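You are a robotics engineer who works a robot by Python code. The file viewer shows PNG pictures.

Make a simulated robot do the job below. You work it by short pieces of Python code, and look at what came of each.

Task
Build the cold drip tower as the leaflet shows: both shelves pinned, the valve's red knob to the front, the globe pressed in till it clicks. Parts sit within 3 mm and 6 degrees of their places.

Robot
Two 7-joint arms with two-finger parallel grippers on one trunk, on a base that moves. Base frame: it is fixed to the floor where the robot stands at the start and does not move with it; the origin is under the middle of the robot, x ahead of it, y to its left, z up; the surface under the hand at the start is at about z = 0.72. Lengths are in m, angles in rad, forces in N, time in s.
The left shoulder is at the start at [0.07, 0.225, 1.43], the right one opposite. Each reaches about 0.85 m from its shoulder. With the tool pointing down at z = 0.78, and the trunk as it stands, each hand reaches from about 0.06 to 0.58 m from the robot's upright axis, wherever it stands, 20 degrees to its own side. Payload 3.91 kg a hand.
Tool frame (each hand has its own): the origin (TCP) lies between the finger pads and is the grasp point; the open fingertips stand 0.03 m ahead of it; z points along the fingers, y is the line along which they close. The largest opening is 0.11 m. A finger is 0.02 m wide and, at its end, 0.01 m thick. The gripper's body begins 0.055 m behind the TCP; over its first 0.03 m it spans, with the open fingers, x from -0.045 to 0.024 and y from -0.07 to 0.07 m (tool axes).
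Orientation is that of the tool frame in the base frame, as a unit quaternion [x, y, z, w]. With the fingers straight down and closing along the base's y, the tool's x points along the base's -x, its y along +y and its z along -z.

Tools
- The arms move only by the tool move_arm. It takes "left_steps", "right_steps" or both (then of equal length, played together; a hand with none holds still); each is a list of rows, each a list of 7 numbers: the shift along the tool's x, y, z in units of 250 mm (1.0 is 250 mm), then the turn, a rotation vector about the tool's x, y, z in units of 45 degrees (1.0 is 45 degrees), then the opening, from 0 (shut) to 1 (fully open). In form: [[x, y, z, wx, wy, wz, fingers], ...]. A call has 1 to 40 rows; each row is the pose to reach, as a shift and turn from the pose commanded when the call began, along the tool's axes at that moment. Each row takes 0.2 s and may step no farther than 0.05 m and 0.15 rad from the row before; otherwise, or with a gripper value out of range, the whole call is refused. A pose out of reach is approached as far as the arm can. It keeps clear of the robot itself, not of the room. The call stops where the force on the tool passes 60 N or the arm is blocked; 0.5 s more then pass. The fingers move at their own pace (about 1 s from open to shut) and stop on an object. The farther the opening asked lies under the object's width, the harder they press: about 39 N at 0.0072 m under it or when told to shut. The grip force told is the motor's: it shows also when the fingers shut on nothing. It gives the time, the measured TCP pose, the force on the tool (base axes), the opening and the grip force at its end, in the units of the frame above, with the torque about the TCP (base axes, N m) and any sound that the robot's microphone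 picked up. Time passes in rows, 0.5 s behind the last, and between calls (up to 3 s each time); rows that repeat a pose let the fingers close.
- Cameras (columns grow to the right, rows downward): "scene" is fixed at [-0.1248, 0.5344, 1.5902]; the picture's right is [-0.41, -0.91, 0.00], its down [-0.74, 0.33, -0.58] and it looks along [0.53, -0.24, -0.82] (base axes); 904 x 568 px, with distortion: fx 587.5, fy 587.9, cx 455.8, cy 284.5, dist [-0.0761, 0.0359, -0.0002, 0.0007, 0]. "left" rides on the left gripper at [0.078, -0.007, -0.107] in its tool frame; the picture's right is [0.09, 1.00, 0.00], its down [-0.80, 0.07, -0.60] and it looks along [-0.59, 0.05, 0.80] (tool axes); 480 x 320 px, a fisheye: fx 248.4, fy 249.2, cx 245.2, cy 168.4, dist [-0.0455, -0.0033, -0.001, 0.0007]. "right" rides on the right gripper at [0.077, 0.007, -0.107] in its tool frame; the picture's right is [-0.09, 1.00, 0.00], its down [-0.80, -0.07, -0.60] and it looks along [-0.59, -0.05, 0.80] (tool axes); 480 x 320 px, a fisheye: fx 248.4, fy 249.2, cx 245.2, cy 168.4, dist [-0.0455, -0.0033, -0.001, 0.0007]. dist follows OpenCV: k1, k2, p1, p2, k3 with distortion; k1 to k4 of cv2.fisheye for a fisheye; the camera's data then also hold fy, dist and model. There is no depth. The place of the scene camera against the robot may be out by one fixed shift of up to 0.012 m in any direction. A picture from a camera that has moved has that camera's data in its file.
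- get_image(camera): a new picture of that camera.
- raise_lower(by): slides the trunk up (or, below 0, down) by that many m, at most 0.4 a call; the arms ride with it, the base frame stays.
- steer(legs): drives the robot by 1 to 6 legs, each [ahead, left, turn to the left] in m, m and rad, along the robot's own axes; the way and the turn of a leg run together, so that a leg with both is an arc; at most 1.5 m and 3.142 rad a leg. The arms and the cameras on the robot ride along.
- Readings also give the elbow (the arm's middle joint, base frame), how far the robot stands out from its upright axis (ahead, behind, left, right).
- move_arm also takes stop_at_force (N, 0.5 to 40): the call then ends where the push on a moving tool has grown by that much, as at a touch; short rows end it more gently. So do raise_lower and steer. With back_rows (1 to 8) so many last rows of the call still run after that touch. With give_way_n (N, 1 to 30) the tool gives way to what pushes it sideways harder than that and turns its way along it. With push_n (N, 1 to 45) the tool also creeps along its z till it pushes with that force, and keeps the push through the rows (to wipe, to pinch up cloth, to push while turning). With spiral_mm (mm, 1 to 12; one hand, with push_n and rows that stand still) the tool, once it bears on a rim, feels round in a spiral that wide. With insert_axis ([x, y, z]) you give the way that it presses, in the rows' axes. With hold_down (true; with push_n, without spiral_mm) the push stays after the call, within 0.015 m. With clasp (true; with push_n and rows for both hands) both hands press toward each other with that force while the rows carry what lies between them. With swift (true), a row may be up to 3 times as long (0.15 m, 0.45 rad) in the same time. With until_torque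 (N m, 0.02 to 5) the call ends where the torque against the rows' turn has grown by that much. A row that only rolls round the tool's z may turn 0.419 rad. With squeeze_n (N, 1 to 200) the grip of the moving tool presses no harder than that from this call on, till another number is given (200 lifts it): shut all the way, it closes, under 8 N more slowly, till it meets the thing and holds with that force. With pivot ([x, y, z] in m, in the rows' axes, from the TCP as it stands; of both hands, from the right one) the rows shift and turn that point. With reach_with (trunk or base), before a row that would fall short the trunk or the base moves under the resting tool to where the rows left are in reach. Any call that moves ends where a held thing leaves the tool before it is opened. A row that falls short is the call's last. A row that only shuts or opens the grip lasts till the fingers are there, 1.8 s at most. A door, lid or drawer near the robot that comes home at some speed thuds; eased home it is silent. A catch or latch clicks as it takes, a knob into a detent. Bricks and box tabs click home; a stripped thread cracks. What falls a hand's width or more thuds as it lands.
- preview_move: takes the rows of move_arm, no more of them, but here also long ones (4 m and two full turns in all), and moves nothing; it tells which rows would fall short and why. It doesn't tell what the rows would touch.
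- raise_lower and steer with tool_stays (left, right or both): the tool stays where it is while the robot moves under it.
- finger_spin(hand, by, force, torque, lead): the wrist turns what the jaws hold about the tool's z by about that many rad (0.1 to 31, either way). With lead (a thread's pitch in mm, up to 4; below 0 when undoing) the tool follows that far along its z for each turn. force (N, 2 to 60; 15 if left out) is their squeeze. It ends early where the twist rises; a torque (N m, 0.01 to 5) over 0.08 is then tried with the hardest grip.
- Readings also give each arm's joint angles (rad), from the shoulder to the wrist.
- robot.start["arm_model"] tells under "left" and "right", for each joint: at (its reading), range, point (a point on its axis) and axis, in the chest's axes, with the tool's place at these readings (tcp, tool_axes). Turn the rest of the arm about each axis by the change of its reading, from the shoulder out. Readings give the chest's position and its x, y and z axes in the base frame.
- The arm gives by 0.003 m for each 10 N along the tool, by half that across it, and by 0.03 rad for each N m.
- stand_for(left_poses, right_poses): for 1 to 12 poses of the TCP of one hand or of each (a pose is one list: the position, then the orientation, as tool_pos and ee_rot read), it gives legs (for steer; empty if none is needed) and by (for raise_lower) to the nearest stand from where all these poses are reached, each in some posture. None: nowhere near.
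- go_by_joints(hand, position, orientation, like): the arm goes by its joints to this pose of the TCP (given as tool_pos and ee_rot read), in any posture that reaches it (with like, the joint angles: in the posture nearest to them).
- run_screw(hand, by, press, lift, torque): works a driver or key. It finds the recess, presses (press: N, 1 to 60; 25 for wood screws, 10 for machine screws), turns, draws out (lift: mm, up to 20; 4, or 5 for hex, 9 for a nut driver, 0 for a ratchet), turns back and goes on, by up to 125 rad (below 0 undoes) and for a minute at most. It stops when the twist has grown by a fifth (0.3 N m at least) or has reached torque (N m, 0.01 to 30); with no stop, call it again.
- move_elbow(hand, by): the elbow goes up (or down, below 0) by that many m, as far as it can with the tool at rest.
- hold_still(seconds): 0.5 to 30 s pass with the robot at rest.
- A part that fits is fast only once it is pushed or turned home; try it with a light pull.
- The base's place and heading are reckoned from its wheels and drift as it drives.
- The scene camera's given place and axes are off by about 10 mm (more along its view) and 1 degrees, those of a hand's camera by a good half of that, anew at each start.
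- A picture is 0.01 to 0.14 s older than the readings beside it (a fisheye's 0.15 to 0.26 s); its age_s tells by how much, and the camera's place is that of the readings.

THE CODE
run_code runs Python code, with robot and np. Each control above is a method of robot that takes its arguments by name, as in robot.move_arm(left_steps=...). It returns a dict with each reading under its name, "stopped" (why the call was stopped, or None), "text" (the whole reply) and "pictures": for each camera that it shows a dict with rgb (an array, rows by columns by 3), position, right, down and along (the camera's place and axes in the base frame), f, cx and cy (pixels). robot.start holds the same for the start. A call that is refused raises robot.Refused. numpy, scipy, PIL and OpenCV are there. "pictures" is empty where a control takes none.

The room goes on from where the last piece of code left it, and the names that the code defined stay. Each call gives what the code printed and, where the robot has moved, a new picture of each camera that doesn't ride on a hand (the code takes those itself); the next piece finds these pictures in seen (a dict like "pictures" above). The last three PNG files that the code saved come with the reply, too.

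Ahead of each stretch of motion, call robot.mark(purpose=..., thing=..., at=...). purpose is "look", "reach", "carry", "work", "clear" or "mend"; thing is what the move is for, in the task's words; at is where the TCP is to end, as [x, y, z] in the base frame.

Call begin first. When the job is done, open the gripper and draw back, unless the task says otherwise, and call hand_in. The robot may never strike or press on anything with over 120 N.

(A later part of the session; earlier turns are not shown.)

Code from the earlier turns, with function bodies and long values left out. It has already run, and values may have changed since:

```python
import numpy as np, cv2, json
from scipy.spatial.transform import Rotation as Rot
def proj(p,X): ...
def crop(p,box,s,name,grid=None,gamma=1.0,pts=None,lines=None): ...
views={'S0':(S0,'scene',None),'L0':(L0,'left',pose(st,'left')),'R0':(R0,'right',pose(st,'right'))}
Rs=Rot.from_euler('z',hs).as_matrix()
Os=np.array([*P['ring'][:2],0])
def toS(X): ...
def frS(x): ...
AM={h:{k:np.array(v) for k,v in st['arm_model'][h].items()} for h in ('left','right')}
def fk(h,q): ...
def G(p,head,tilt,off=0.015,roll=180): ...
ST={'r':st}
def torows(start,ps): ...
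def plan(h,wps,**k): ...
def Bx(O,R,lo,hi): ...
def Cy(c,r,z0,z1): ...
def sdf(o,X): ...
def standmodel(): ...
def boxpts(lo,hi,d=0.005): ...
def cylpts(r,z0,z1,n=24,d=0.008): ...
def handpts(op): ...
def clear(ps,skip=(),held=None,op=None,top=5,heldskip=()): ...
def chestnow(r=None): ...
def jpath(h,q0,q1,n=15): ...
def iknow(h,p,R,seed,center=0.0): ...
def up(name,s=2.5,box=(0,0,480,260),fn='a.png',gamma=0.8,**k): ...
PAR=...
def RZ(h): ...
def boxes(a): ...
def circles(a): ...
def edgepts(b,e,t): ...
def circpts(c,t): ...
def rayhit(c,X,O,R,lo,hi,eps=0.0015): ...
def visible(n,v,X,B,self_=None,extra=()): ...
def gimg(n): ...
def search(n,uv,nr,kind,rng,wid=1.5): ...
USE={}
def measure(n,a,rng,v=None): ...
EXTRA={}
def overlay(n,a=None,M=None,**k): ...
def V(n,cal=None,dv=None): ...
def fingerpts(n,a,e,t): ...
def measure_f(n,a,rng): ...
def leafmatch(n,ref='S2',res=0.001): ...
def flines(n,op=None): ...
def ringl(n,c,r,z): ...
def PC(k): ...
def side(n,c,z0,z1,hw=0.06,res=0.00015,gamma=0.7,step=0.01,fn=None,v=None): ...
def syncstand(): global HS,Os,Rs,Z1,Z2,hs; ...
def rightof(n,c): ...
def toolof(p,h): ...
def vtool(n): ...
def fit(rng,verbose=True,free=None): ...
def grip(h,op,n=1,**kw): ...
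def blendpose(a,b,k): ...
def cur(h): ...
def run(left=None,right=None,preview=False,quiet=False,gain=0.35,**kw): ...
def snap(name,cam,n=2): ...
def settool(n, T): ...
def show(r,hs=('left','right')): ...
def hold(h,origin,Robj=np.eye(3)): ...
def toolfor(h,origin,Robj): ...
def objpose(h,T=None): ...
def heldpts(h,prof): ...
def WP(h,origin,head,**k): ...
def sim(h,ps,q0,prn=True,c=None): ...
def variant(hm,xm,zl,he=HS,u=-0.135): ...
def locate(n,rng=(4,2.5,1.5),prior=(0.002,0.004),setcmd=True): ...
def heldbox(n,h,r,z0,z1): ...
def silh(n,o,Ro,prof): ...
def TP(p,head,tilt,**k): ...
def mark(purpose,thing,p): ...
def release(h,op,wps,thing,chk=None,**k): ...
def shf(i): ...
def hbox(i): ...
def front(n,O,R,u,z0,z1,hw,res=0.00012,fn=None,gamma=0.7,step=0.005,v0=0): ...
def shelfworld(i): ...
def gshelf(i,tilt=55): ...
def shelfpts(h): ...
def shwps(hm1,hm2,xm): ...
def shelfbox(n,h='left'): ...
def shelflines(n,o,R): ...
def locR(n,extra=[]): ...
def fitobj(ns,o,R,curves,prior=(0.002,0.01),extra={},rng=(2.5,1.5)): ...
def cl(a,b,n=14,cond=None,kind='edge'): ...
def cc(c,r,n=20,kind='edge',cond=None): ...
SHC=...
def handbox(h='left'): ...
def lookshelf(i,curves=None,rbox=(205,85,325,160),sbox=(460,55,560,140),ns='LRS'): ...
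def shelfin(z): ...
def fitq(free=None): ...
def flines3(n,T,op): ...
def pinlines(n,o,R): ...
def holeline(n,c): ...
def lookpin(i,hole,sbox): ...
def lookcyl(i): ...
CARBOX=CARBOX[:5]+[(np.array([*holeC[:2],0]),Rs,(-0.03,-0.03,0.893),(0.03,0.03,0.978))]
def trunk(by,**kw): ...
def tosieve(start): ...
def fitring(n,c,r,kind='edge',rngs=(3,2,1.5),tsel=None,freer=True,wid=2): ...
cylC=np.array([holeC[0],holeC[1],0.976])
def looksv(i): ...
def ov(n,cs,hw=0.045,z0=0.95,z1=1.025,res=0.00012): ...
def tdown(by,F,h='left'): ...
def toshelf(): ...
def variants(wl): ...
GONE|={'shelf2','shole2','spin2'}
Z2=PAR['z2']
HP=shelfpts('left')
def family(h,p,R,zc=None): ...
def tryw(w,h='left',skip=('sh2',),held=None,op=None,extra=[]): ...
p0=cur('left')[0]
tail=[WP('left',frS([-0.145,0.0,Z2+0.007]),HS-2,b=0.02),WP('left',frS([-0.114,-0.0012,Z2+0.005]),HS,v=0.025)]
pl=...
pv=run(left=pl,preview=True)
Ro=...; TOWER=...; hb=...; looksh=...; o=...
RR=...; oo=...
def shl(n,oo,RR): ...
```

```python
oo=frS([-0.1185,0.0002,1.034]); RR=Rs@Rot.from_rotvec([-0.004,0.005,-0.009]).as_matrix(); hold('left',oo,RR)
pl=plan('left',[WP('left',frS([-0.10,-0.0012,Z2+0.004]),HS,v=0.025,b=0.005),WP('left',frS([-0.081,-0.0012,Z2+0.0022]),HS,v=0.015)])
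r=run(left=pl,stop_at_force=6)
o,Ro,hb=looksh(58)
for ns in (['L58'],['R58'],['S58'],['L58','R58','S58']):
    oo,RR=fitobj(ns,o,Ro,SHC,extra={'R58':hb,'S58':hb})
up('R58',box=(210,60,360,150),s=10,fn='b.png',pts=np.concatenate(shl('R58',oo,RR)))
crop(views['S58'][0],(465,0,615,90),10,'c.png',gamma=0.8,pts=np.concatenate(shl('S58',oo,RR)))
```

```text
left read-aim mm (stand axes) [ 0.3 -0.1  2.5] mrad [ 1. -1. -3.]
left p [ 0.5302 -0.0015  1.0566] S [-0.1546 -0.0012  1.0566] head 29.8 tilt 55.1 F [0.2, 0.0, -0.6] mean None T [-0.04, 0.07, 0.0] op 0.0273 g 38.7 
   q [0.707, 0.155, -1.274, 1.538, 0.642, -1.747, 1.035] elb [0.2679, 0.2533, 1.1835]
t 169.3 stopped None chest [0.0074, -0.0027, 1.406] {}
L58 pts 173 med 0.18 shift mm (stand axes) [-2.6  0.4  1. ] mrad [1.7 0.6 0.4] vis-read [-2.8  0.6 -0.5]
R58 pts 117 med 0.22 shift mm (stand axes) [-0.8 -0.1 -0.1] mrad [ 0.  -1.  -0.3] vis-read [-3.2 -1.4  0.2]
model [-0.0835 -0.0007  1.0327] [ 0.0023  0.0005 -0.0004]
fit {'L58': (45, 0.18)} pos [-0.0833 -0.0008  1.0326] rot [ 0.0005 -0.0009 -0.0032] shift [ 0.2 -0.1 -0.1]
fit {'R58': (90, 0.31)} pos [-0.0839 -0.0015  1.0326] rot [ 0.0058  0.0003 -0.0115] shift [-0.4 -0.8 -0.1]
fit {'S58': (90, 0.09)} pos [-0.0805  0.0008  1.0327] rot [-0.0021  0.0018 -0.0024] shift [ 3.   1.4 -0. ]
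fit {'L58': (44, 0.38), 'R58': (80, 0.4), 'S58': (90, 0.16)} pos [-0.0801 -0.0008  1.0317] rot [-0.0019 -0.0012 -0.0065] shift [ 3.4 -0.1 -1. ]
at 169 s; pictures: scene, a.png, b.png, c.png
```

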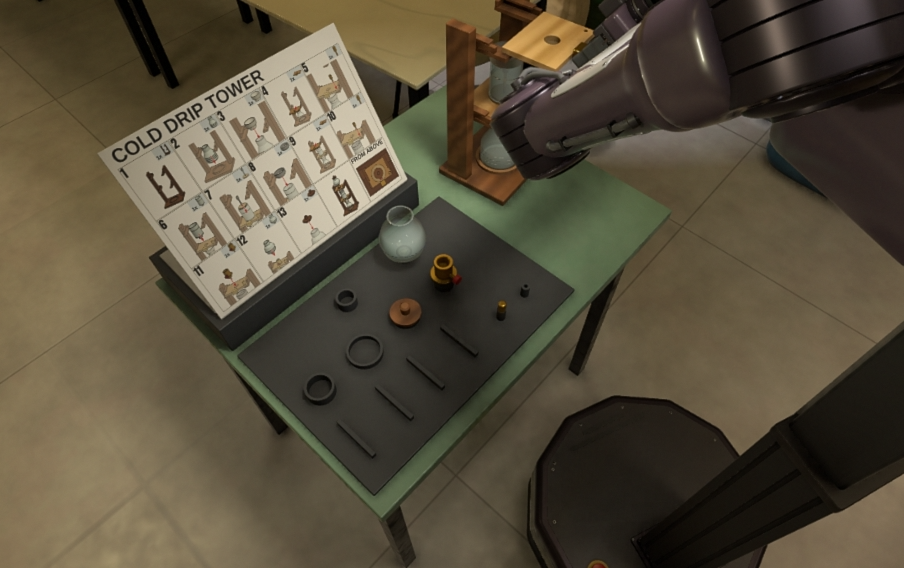

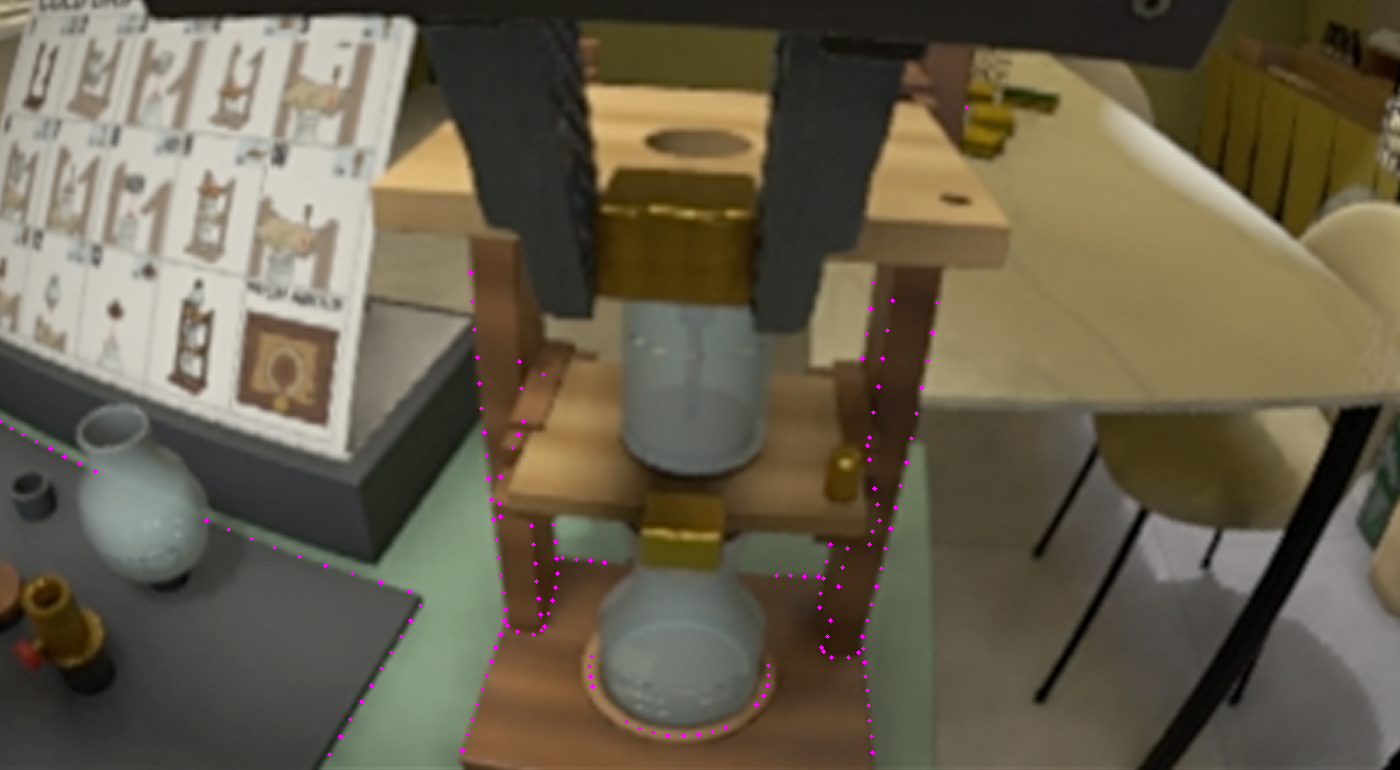

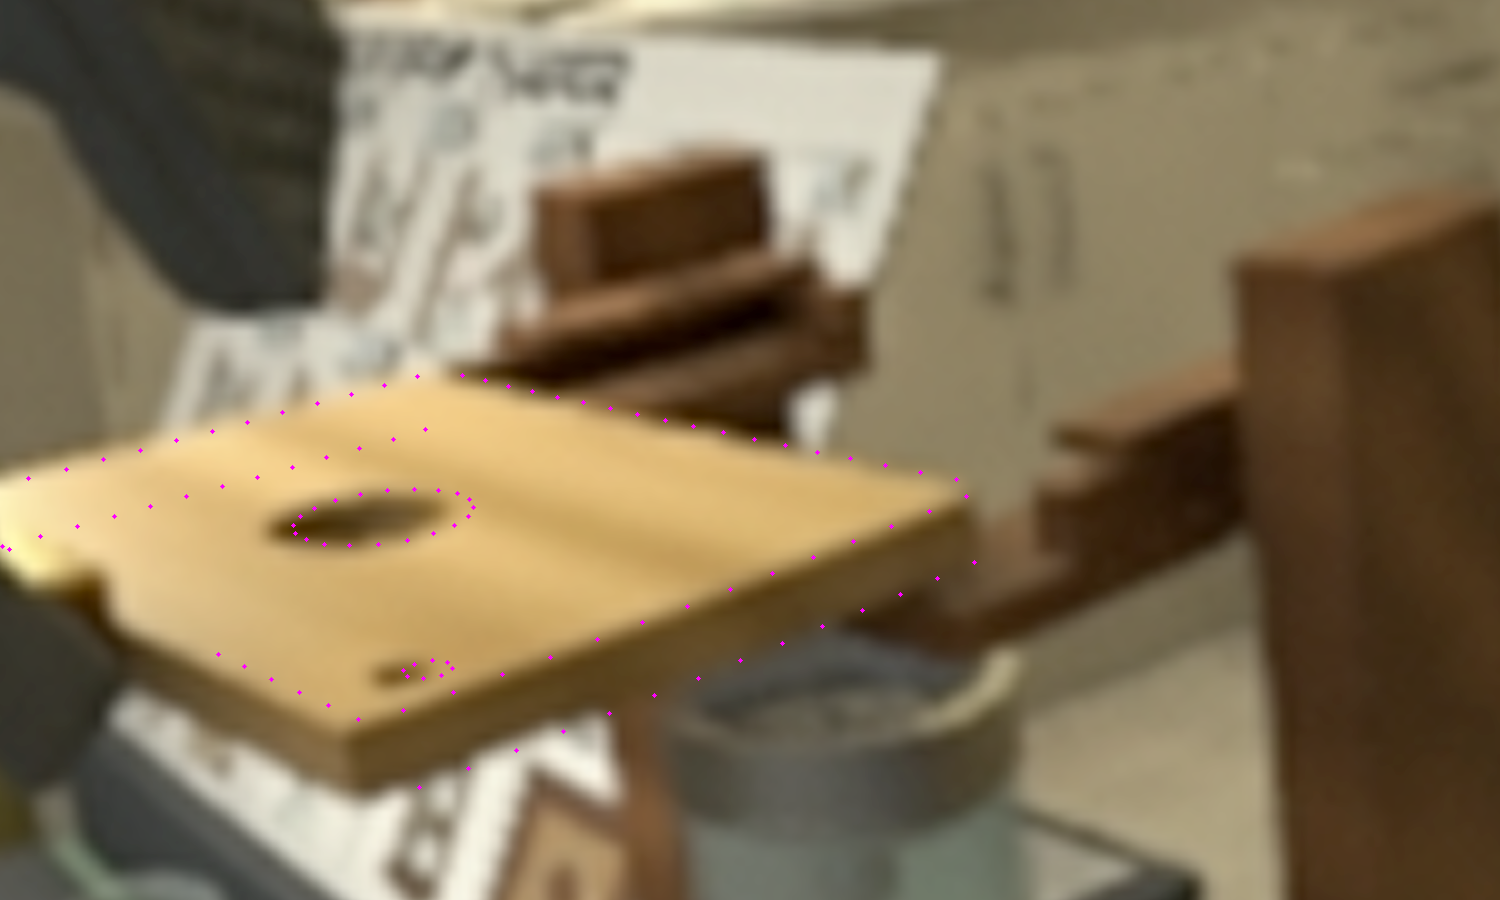

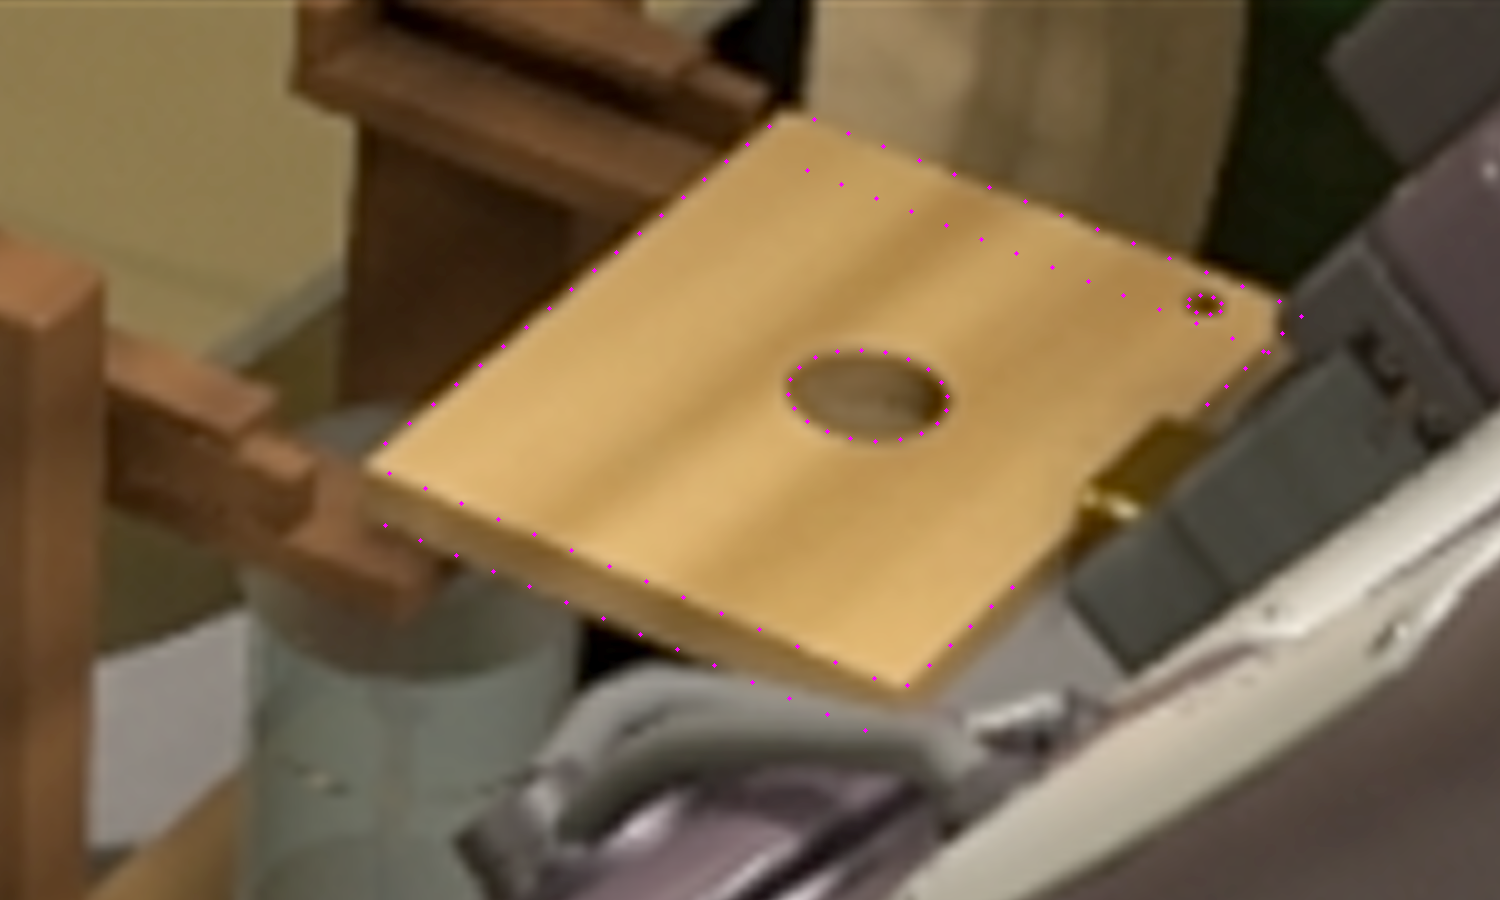

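```python
def SL(n,segs): return [proj(V(n),np.array([frS(np.array(a)*(1-t)+np.array(b)*t) for t in np.linspace(0,1,8)])) for a,b in segs]
def railsegs(z,w=0.0668,c=-0.0008):
    S=[]
    for s in (1,-1):
        S+=[((-0.04,s*0.0484,z),(0.06,s*0.0484,z)),((-0.04,s*0.0484,z),(-0.04,s*0.074,z)),((-0.04,s*0.074,z),(0.0,s*0.074,z)),((-0.017,c+s*w,z),(-0.017,c+s*w,z+0.011)),((-0.017,c+s*w,z+0.011),(-0.009,c+s*w,z+0.011)),((-0.017,c+s*w,z+0.011),(-0.017,s*0.074,z+0.011))]
    return S
crop(views['S57'][0],(465,0,565,70),15,'c.png',gamma=0.7,pts=np.concatenate(SL('S57',railsegs(Z2))))
up('R57',box=(225,70,335,140),s=14,fn='b.png',gamma=0.7,pts=np.concatenate(SL('R57',railsegs(Z2))))
up('L47',box=(80,0,420,130),s=4.5,fn='a.png',gamma=0.6,pts=np.concatenate(SL('L47',railsegs(Z2))))
```

```text
at 169 s; pictures: c.png, b.png, a.png
```

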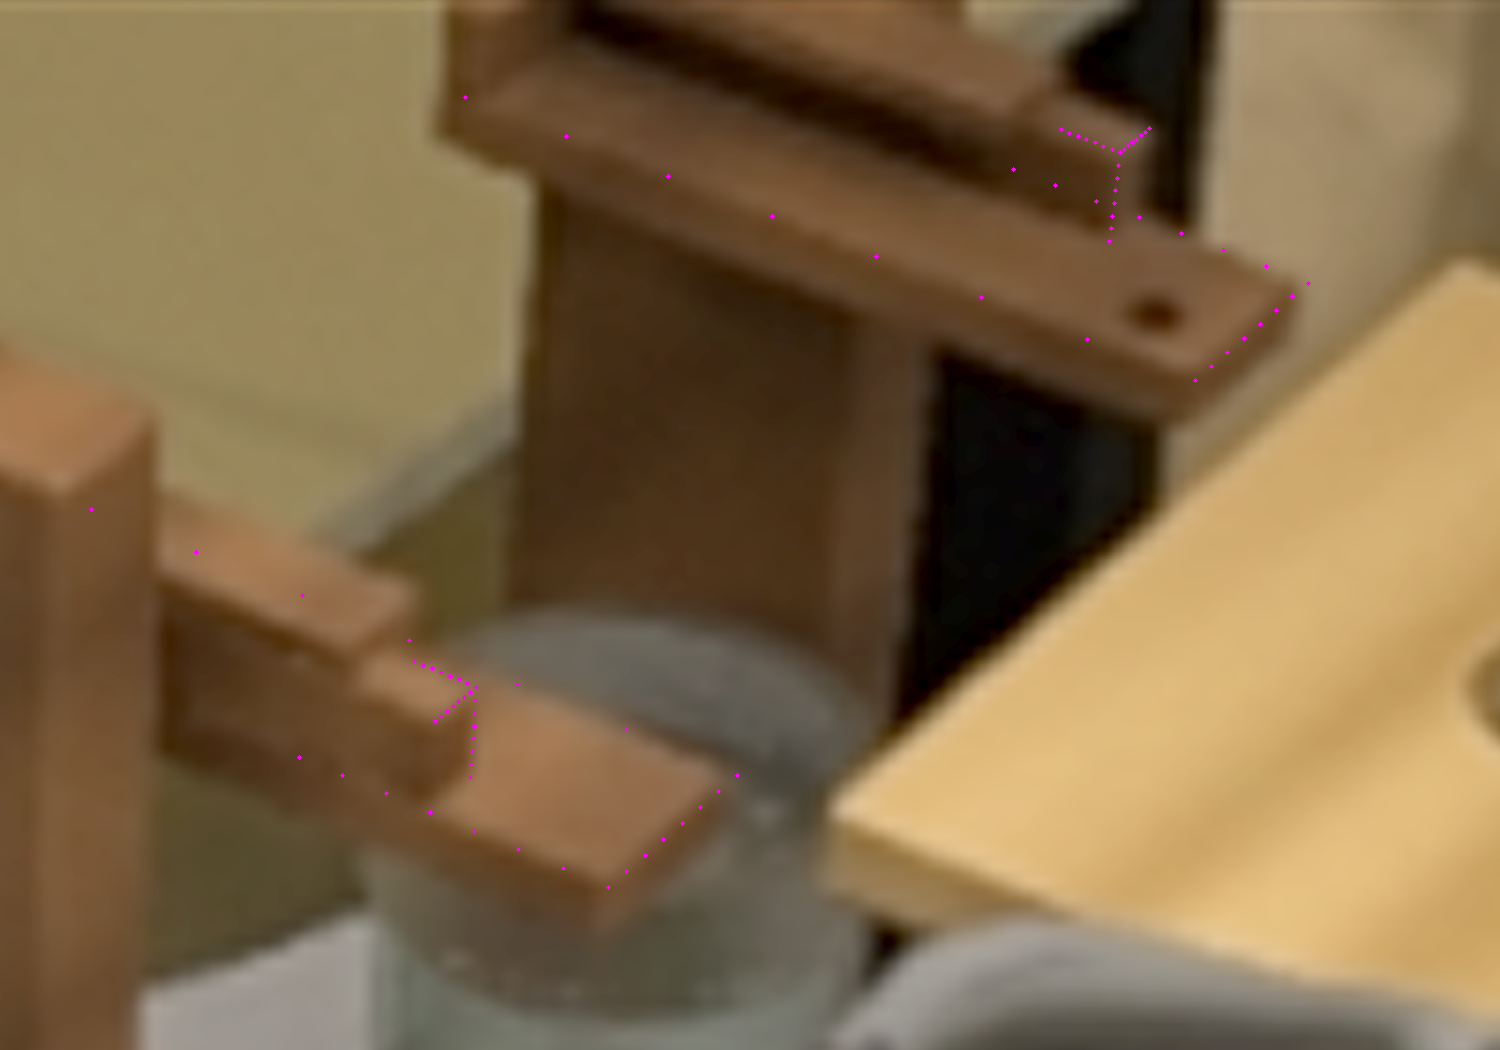

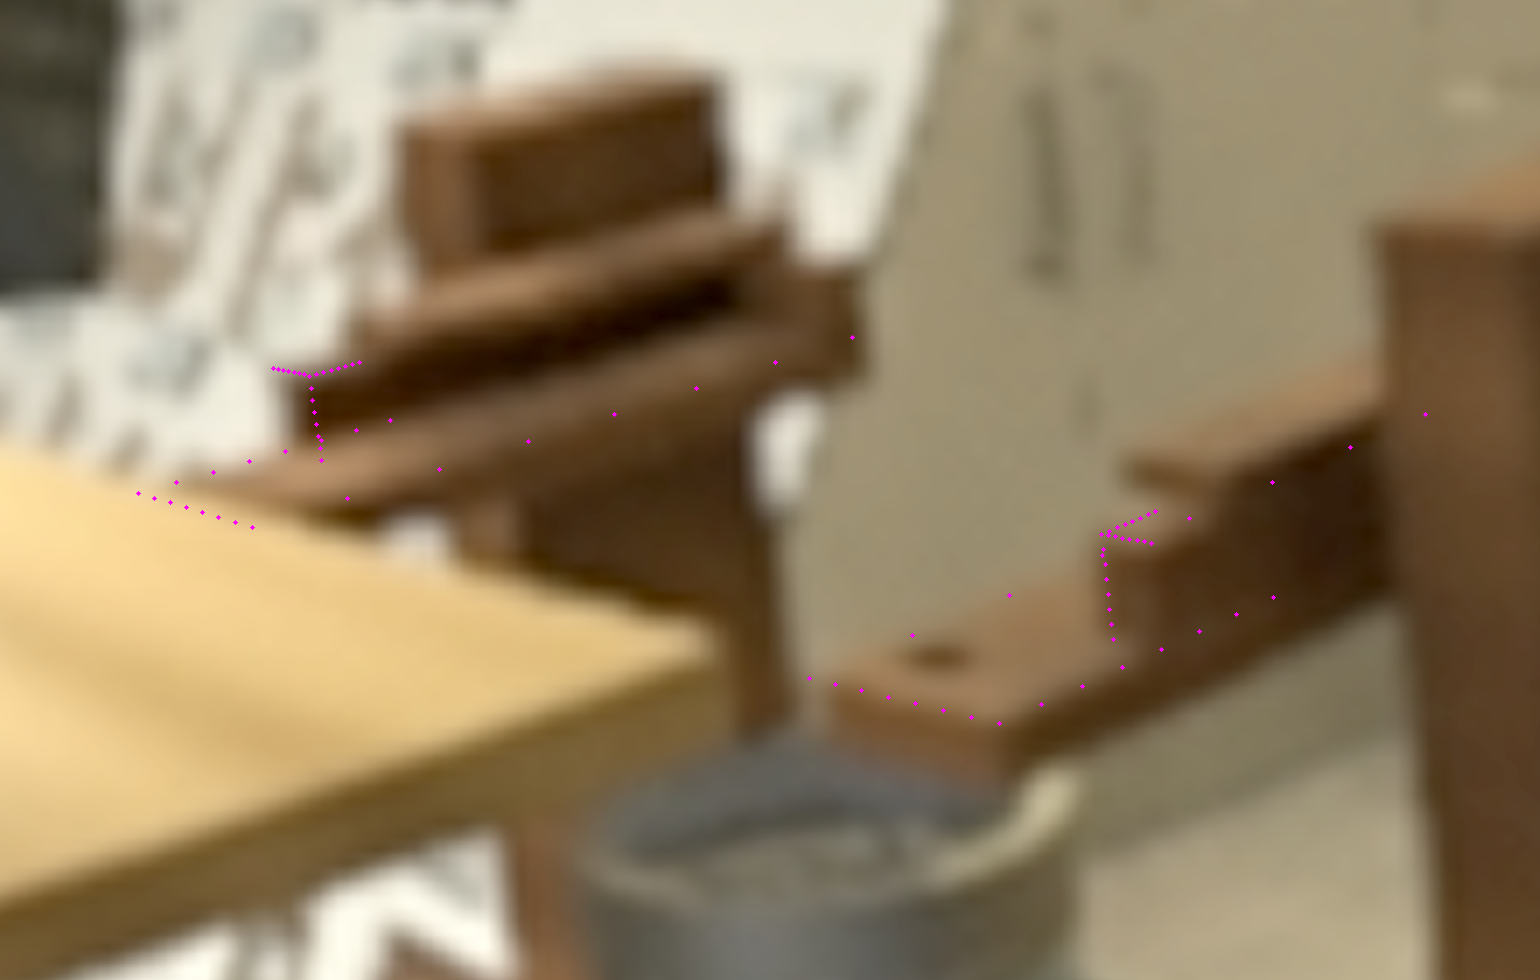

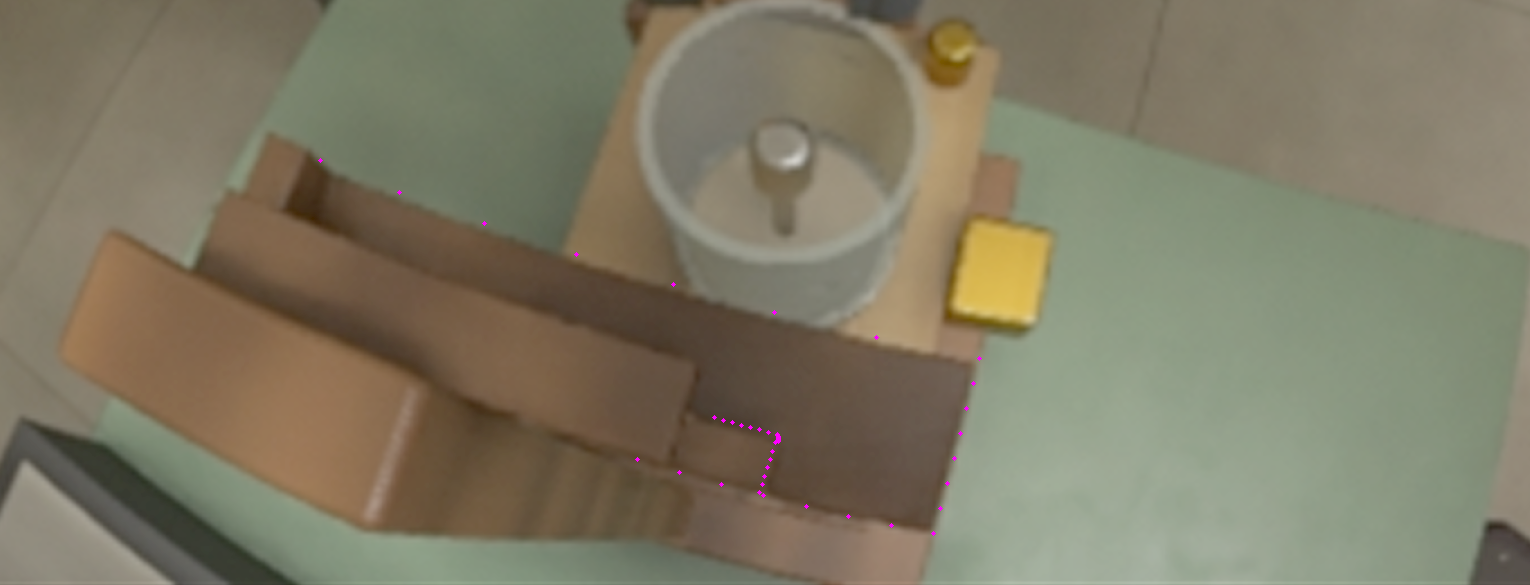

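```python
print(PAR['sw'],PAR['su0'],PAR['su1'],PAR['sth'])
oo=frS([-0.082,-0.0008,1.0324]); RR=Rs@Rot.from_rotvec([0.0,0.0,-0.005]).as_matrix(); hold('left',oo,RR)
pl=plan('left',[WP('left',frS([-0.0785,-0.001,Z2+0.0008]),HS-0.1,v=0.005,b=0.002),WP('left',frS([-0.068,-0.001,Z2+0.0006]),HS-0.1,v=0.005)])
r=run(left=pl,stop_at_force=5)
o,Ro,hb=looksh(59)
for ns in (['L59'],['R59'],['S59'],['L59','R59','S59']):
    oo,RR=fitobj(ns,o,Ro,SHC,extra={'R59':hb,'S59':hb})
up('R59',box=(225,70,335,140),s=14,fn='b.png',gamma=0.7)
crop(views['S59'][0],(465,0,565,70),15,'c.png',gamma=0.7)
```

```text
0.066230918502411 -0.045353087660165096 0.0550353592623486 0.01
left read-aim mm (stand axes) [-4.6 -1.6  0.3] mrad [ 2. -7. -4.]
left p [0.5367 0.0005 1.0531] S [-0.1479 -0.0026  1.0531] head 30.0 tilt 54.8 F [-1.3, -0.3, 0.0] mean None T [0.04, 0.03, -0.05] op 0.0272 g 39.5 
   q [0.7, 0.147, -1.257, 1.51, 0.635, -1.723, 1.025] elb [0.2685, 0.2501, 1.1809]
t 170.5 stopped stopped in row 3 (left hand): the force on the tool changed by as much as was asked; the commanded pose now lies on the row's line, as far along as the tool got chest [0.007, -0.0028, 1.406] {'stopped in row 3 (left hand)': "the force on the tool changed by as much as was asked; the commanded pose now lies on the row's line, as far along as the tool got"}
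L59 pts 168 med 0.18 shift mm (stand axes) [-0.3 -0.  -0.2] mrad [-2.1 -0.1 -0.8] vis-read [-0.3 -0.  -0.2]
R59 pts 110 med 0.2 shift mm (stand axes) [-0.7 -0.1 -0.3] mrad [ 0.2 -0.6 -1.1] vis-read [-3.7 -1.5 -0. ]
model [-0.0727 -0.003   1.0297] [-0.0004 -0.0065 -0.0067]
fit {'L59': (47, 0.21)} pos [-0.0741 -0.0028  1.0303] rot [ 0.     -0.0121 -0.0056] shift [-1.4  0.2  0.6]
fit {'R59': (87, 0.33)} pos [-0.0737 -0.0033  1.0296] rot [ 0.0056 -0.0115 -0.015 ] shift [-1.  -0.2 -0.1]
fit {'S59': (86, 0.11)} pos [-0.0725 -0.0023  1.0295] rot [-0.0029 -0.0089  0.    ] shift [ 0.2  0.7 -0.2]
fit {'L59': (46, 0.38), 'R59': (90, 0.38), 'S59': (86, 0.18)} pos [-0.0725 -0.0027  1.0295] rot [ 0.     -0.0083 -0.0051] shift [ 0.2  0.3 -0.2]
at 171 s; pictures: scene, a.png, b.png, c.png
```

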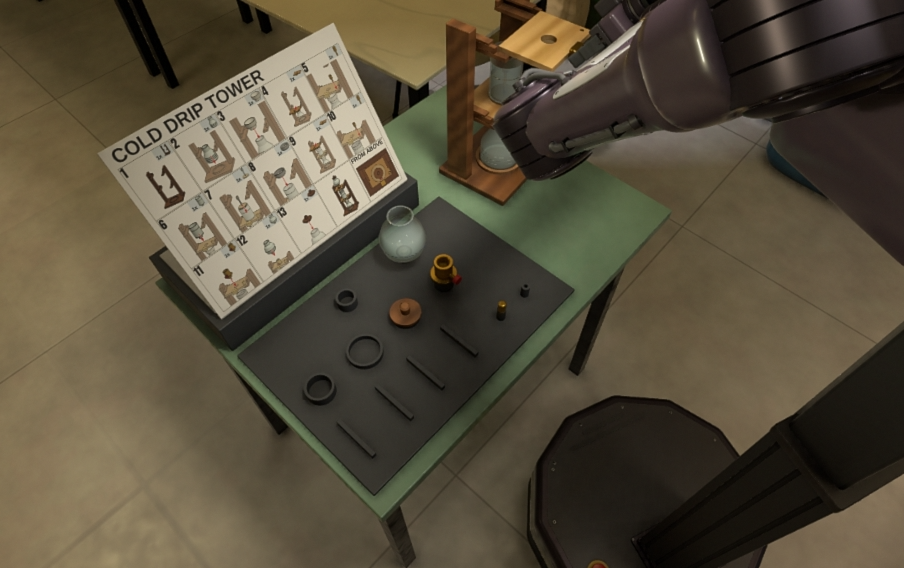

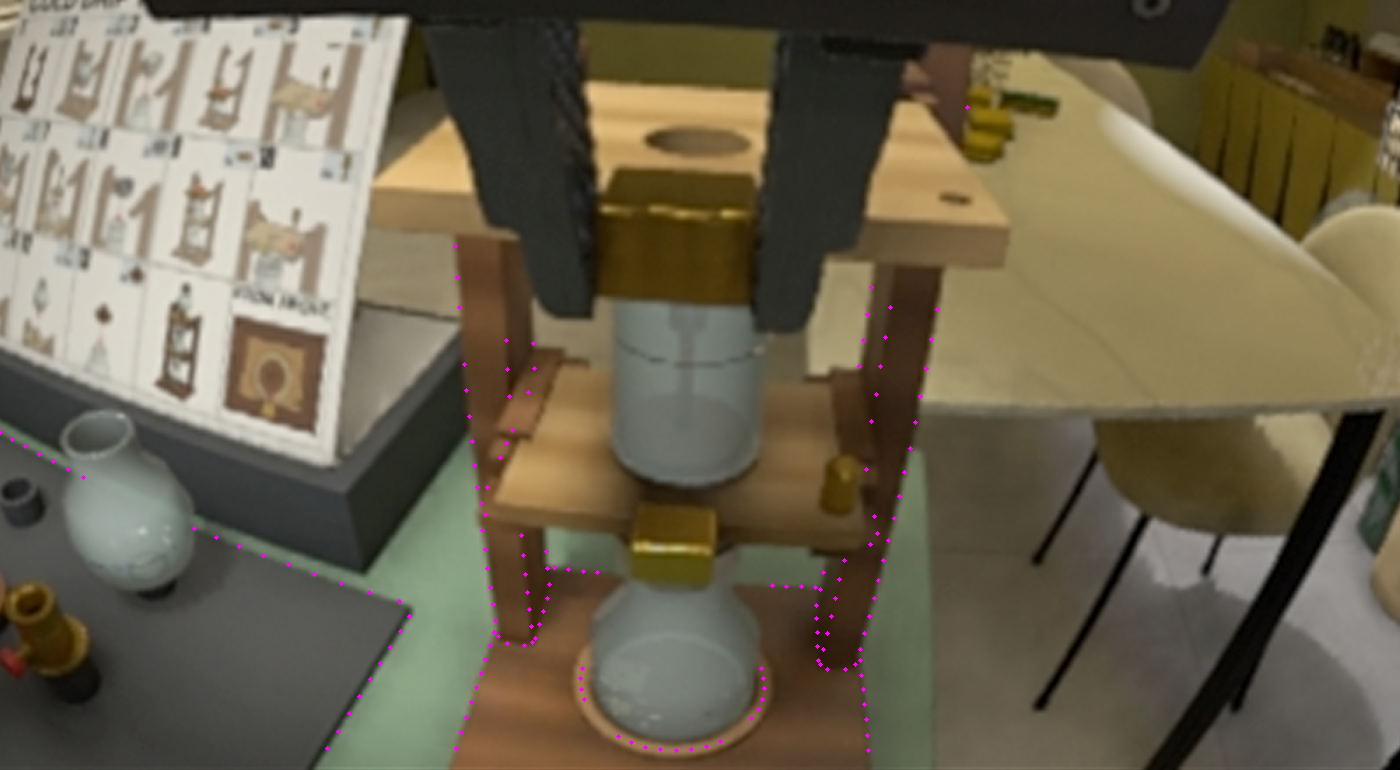

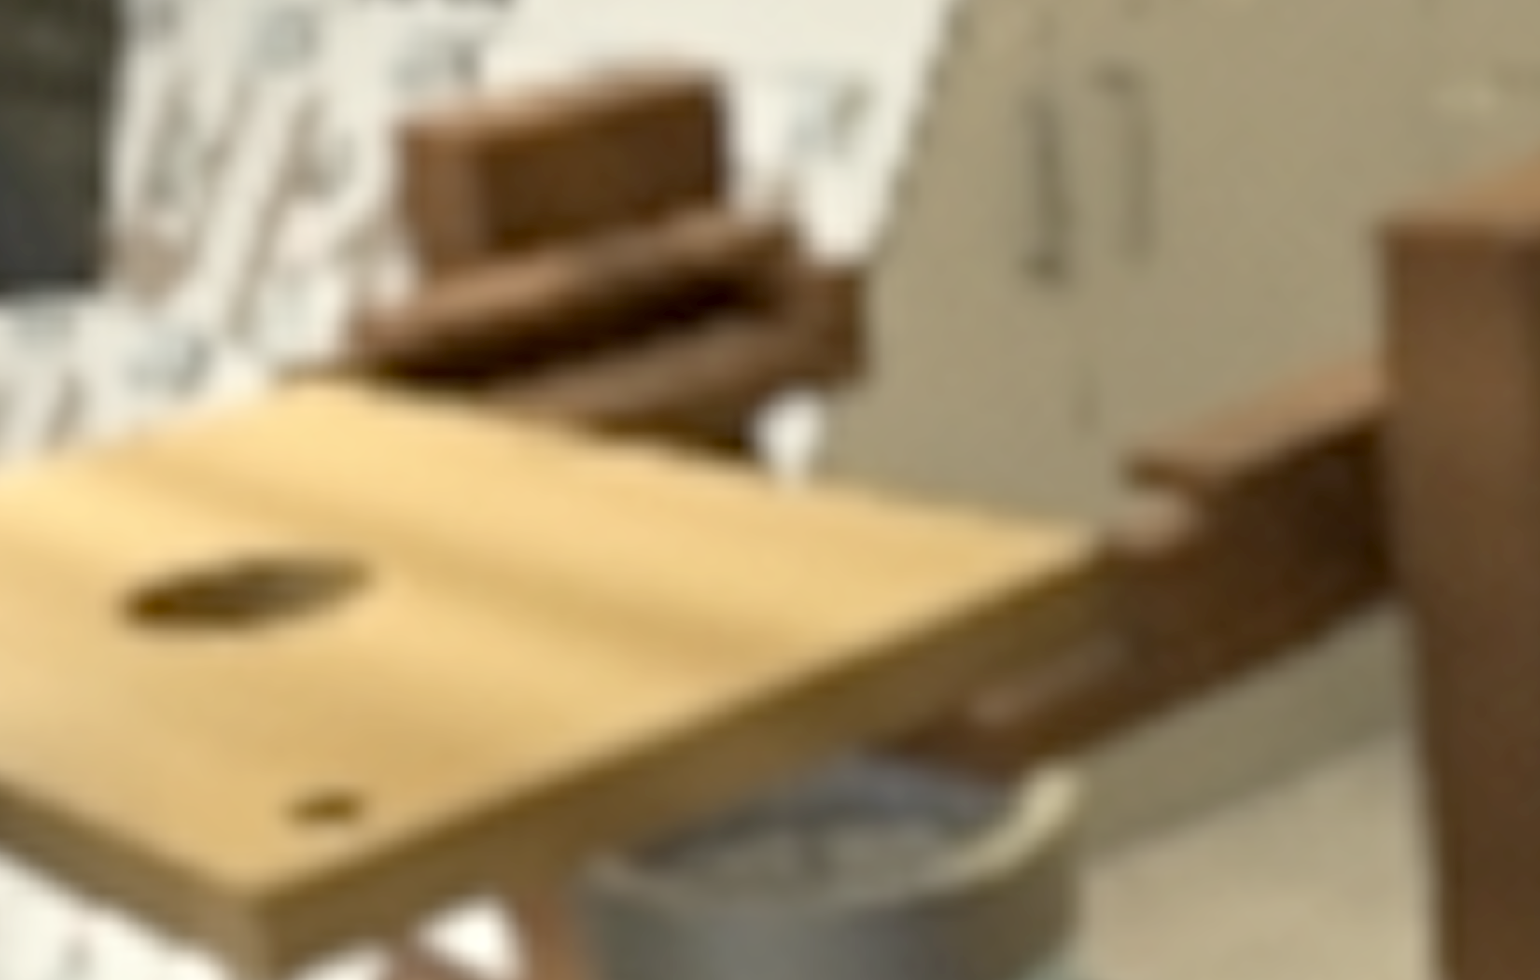

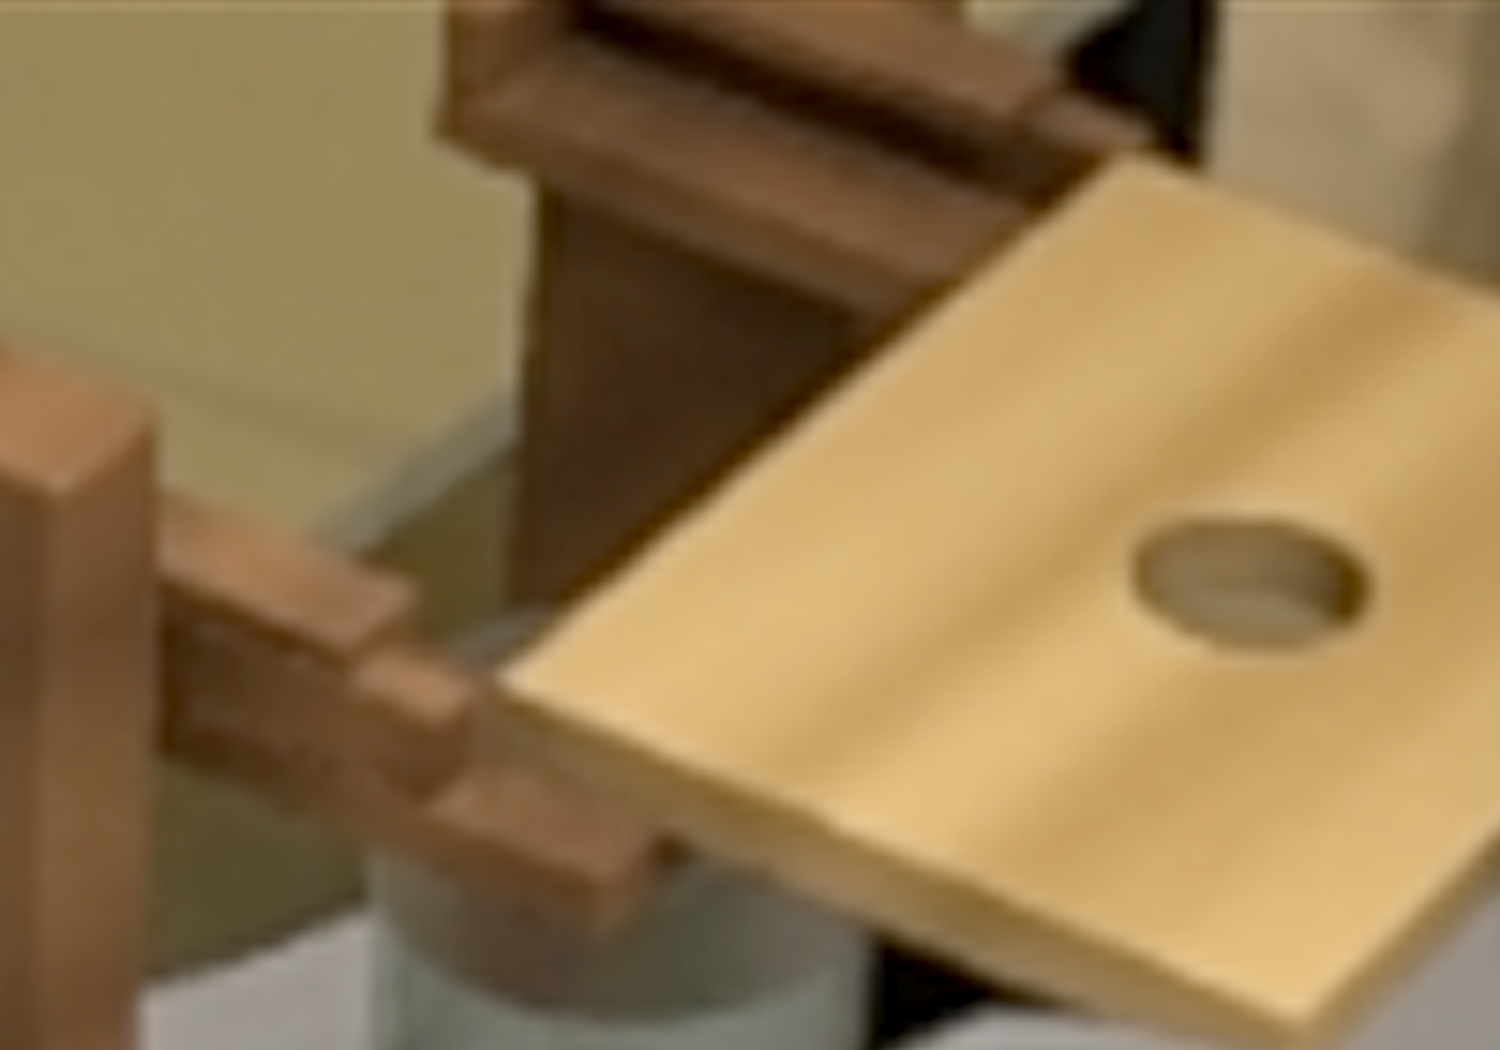

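```python
oo=frS([-0.0725,-0.0027,1.0296]); RR=Rs@Rot.from_rotvec([0.0,-0.009,-0.005]).as_matrix(); hold('left',oo,RR)
pl=plan('left',[WP('left',frS([-0.074,-0.0005,Z2+0.0006]),HS-0.1,v=0.005)])
r=run(left=pl)
o,Ro,hb=looksh(60)
for ns in (['L60'],['R60'],['S60'],['L60','R60','S60']):
    oo,RR=fitobj(ns,o,Ro,SHC,extra={'R60':hb,'S60':hb})
up('R60',box=(225,70,335,140),s=14,fn='b.png',gamma=0.7)
crop(views['S60'][0],(465,0,565,70),15,'c.png',gamma=0.7)
import os; os.remove('a.png')
```

```text
left read-aim mm (stand axes) [ 0.  -0.4 -1.1] mrad [ 0. -7. -1.]
left p [0.5346 0.0011 1.052 ] S [-0.1495 -0.0011  1.052 ] head 30.0 tilt 54.9 F [0.6, -0.9, 2.1] mean None T [0.16, -0.18, -0.11] op 0.0273 g 39.5 
   q [0.7, 0.154, -1.262, 1.518, 0.639, -1.724, 1.03] elb [0.2658, 0.253, 1.1799]
t 171.1 stopped None chest [0.0071, -0.0031, 1.4061] {}
L60 pts 166 med 0.17 shift mm (stand axes) [ 1.6 -1.3  0.2] mrad [-0.  -5.   0.6] vis-read [ 1.8 -1.   0.9]
R60 pts 115 med 0.24 shift mm (stand axes) [-0.5 -0.3 -0. ] mrad [ 0.7 -0.1 -1.7] vis-read [-3.2 -1.4  0. ]
model [-0.072  -0.0018  1.0295] [-0.0003 -0.0081 -0.0013]
fit {'L60': (43, 0.15)} pos [-0.073  -0.002   1.0302] rot [-0.0006 -0.0129 -0.0024] shift [-1.  -0.1  0.6]
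fit {'R60': (86, 0.32)} pos [-0.0738 -0.0024  1.0296] rot [ 0.005  -0.013  -0.0152] shift [-1.8 -0.5  0. ]
fit {'S60': (88, 0.11)} pos [-0.0727 -0.0009  1.0289] rot [-0.0027 -0.0125  0.0029] shift [-0.6  0.9 -0.7]
fit {'L60': (22, 0.86), 'R60': (89, 0.37), 'S60': (88, 0.18)} pos [-0.0729 -0.0005  1.0291] rot [ 0.0051 -0.0159 -0.0035] shift [-0.8  1.3 -0.5]
at 171 s; pictures: scene, b.png, c.png
```

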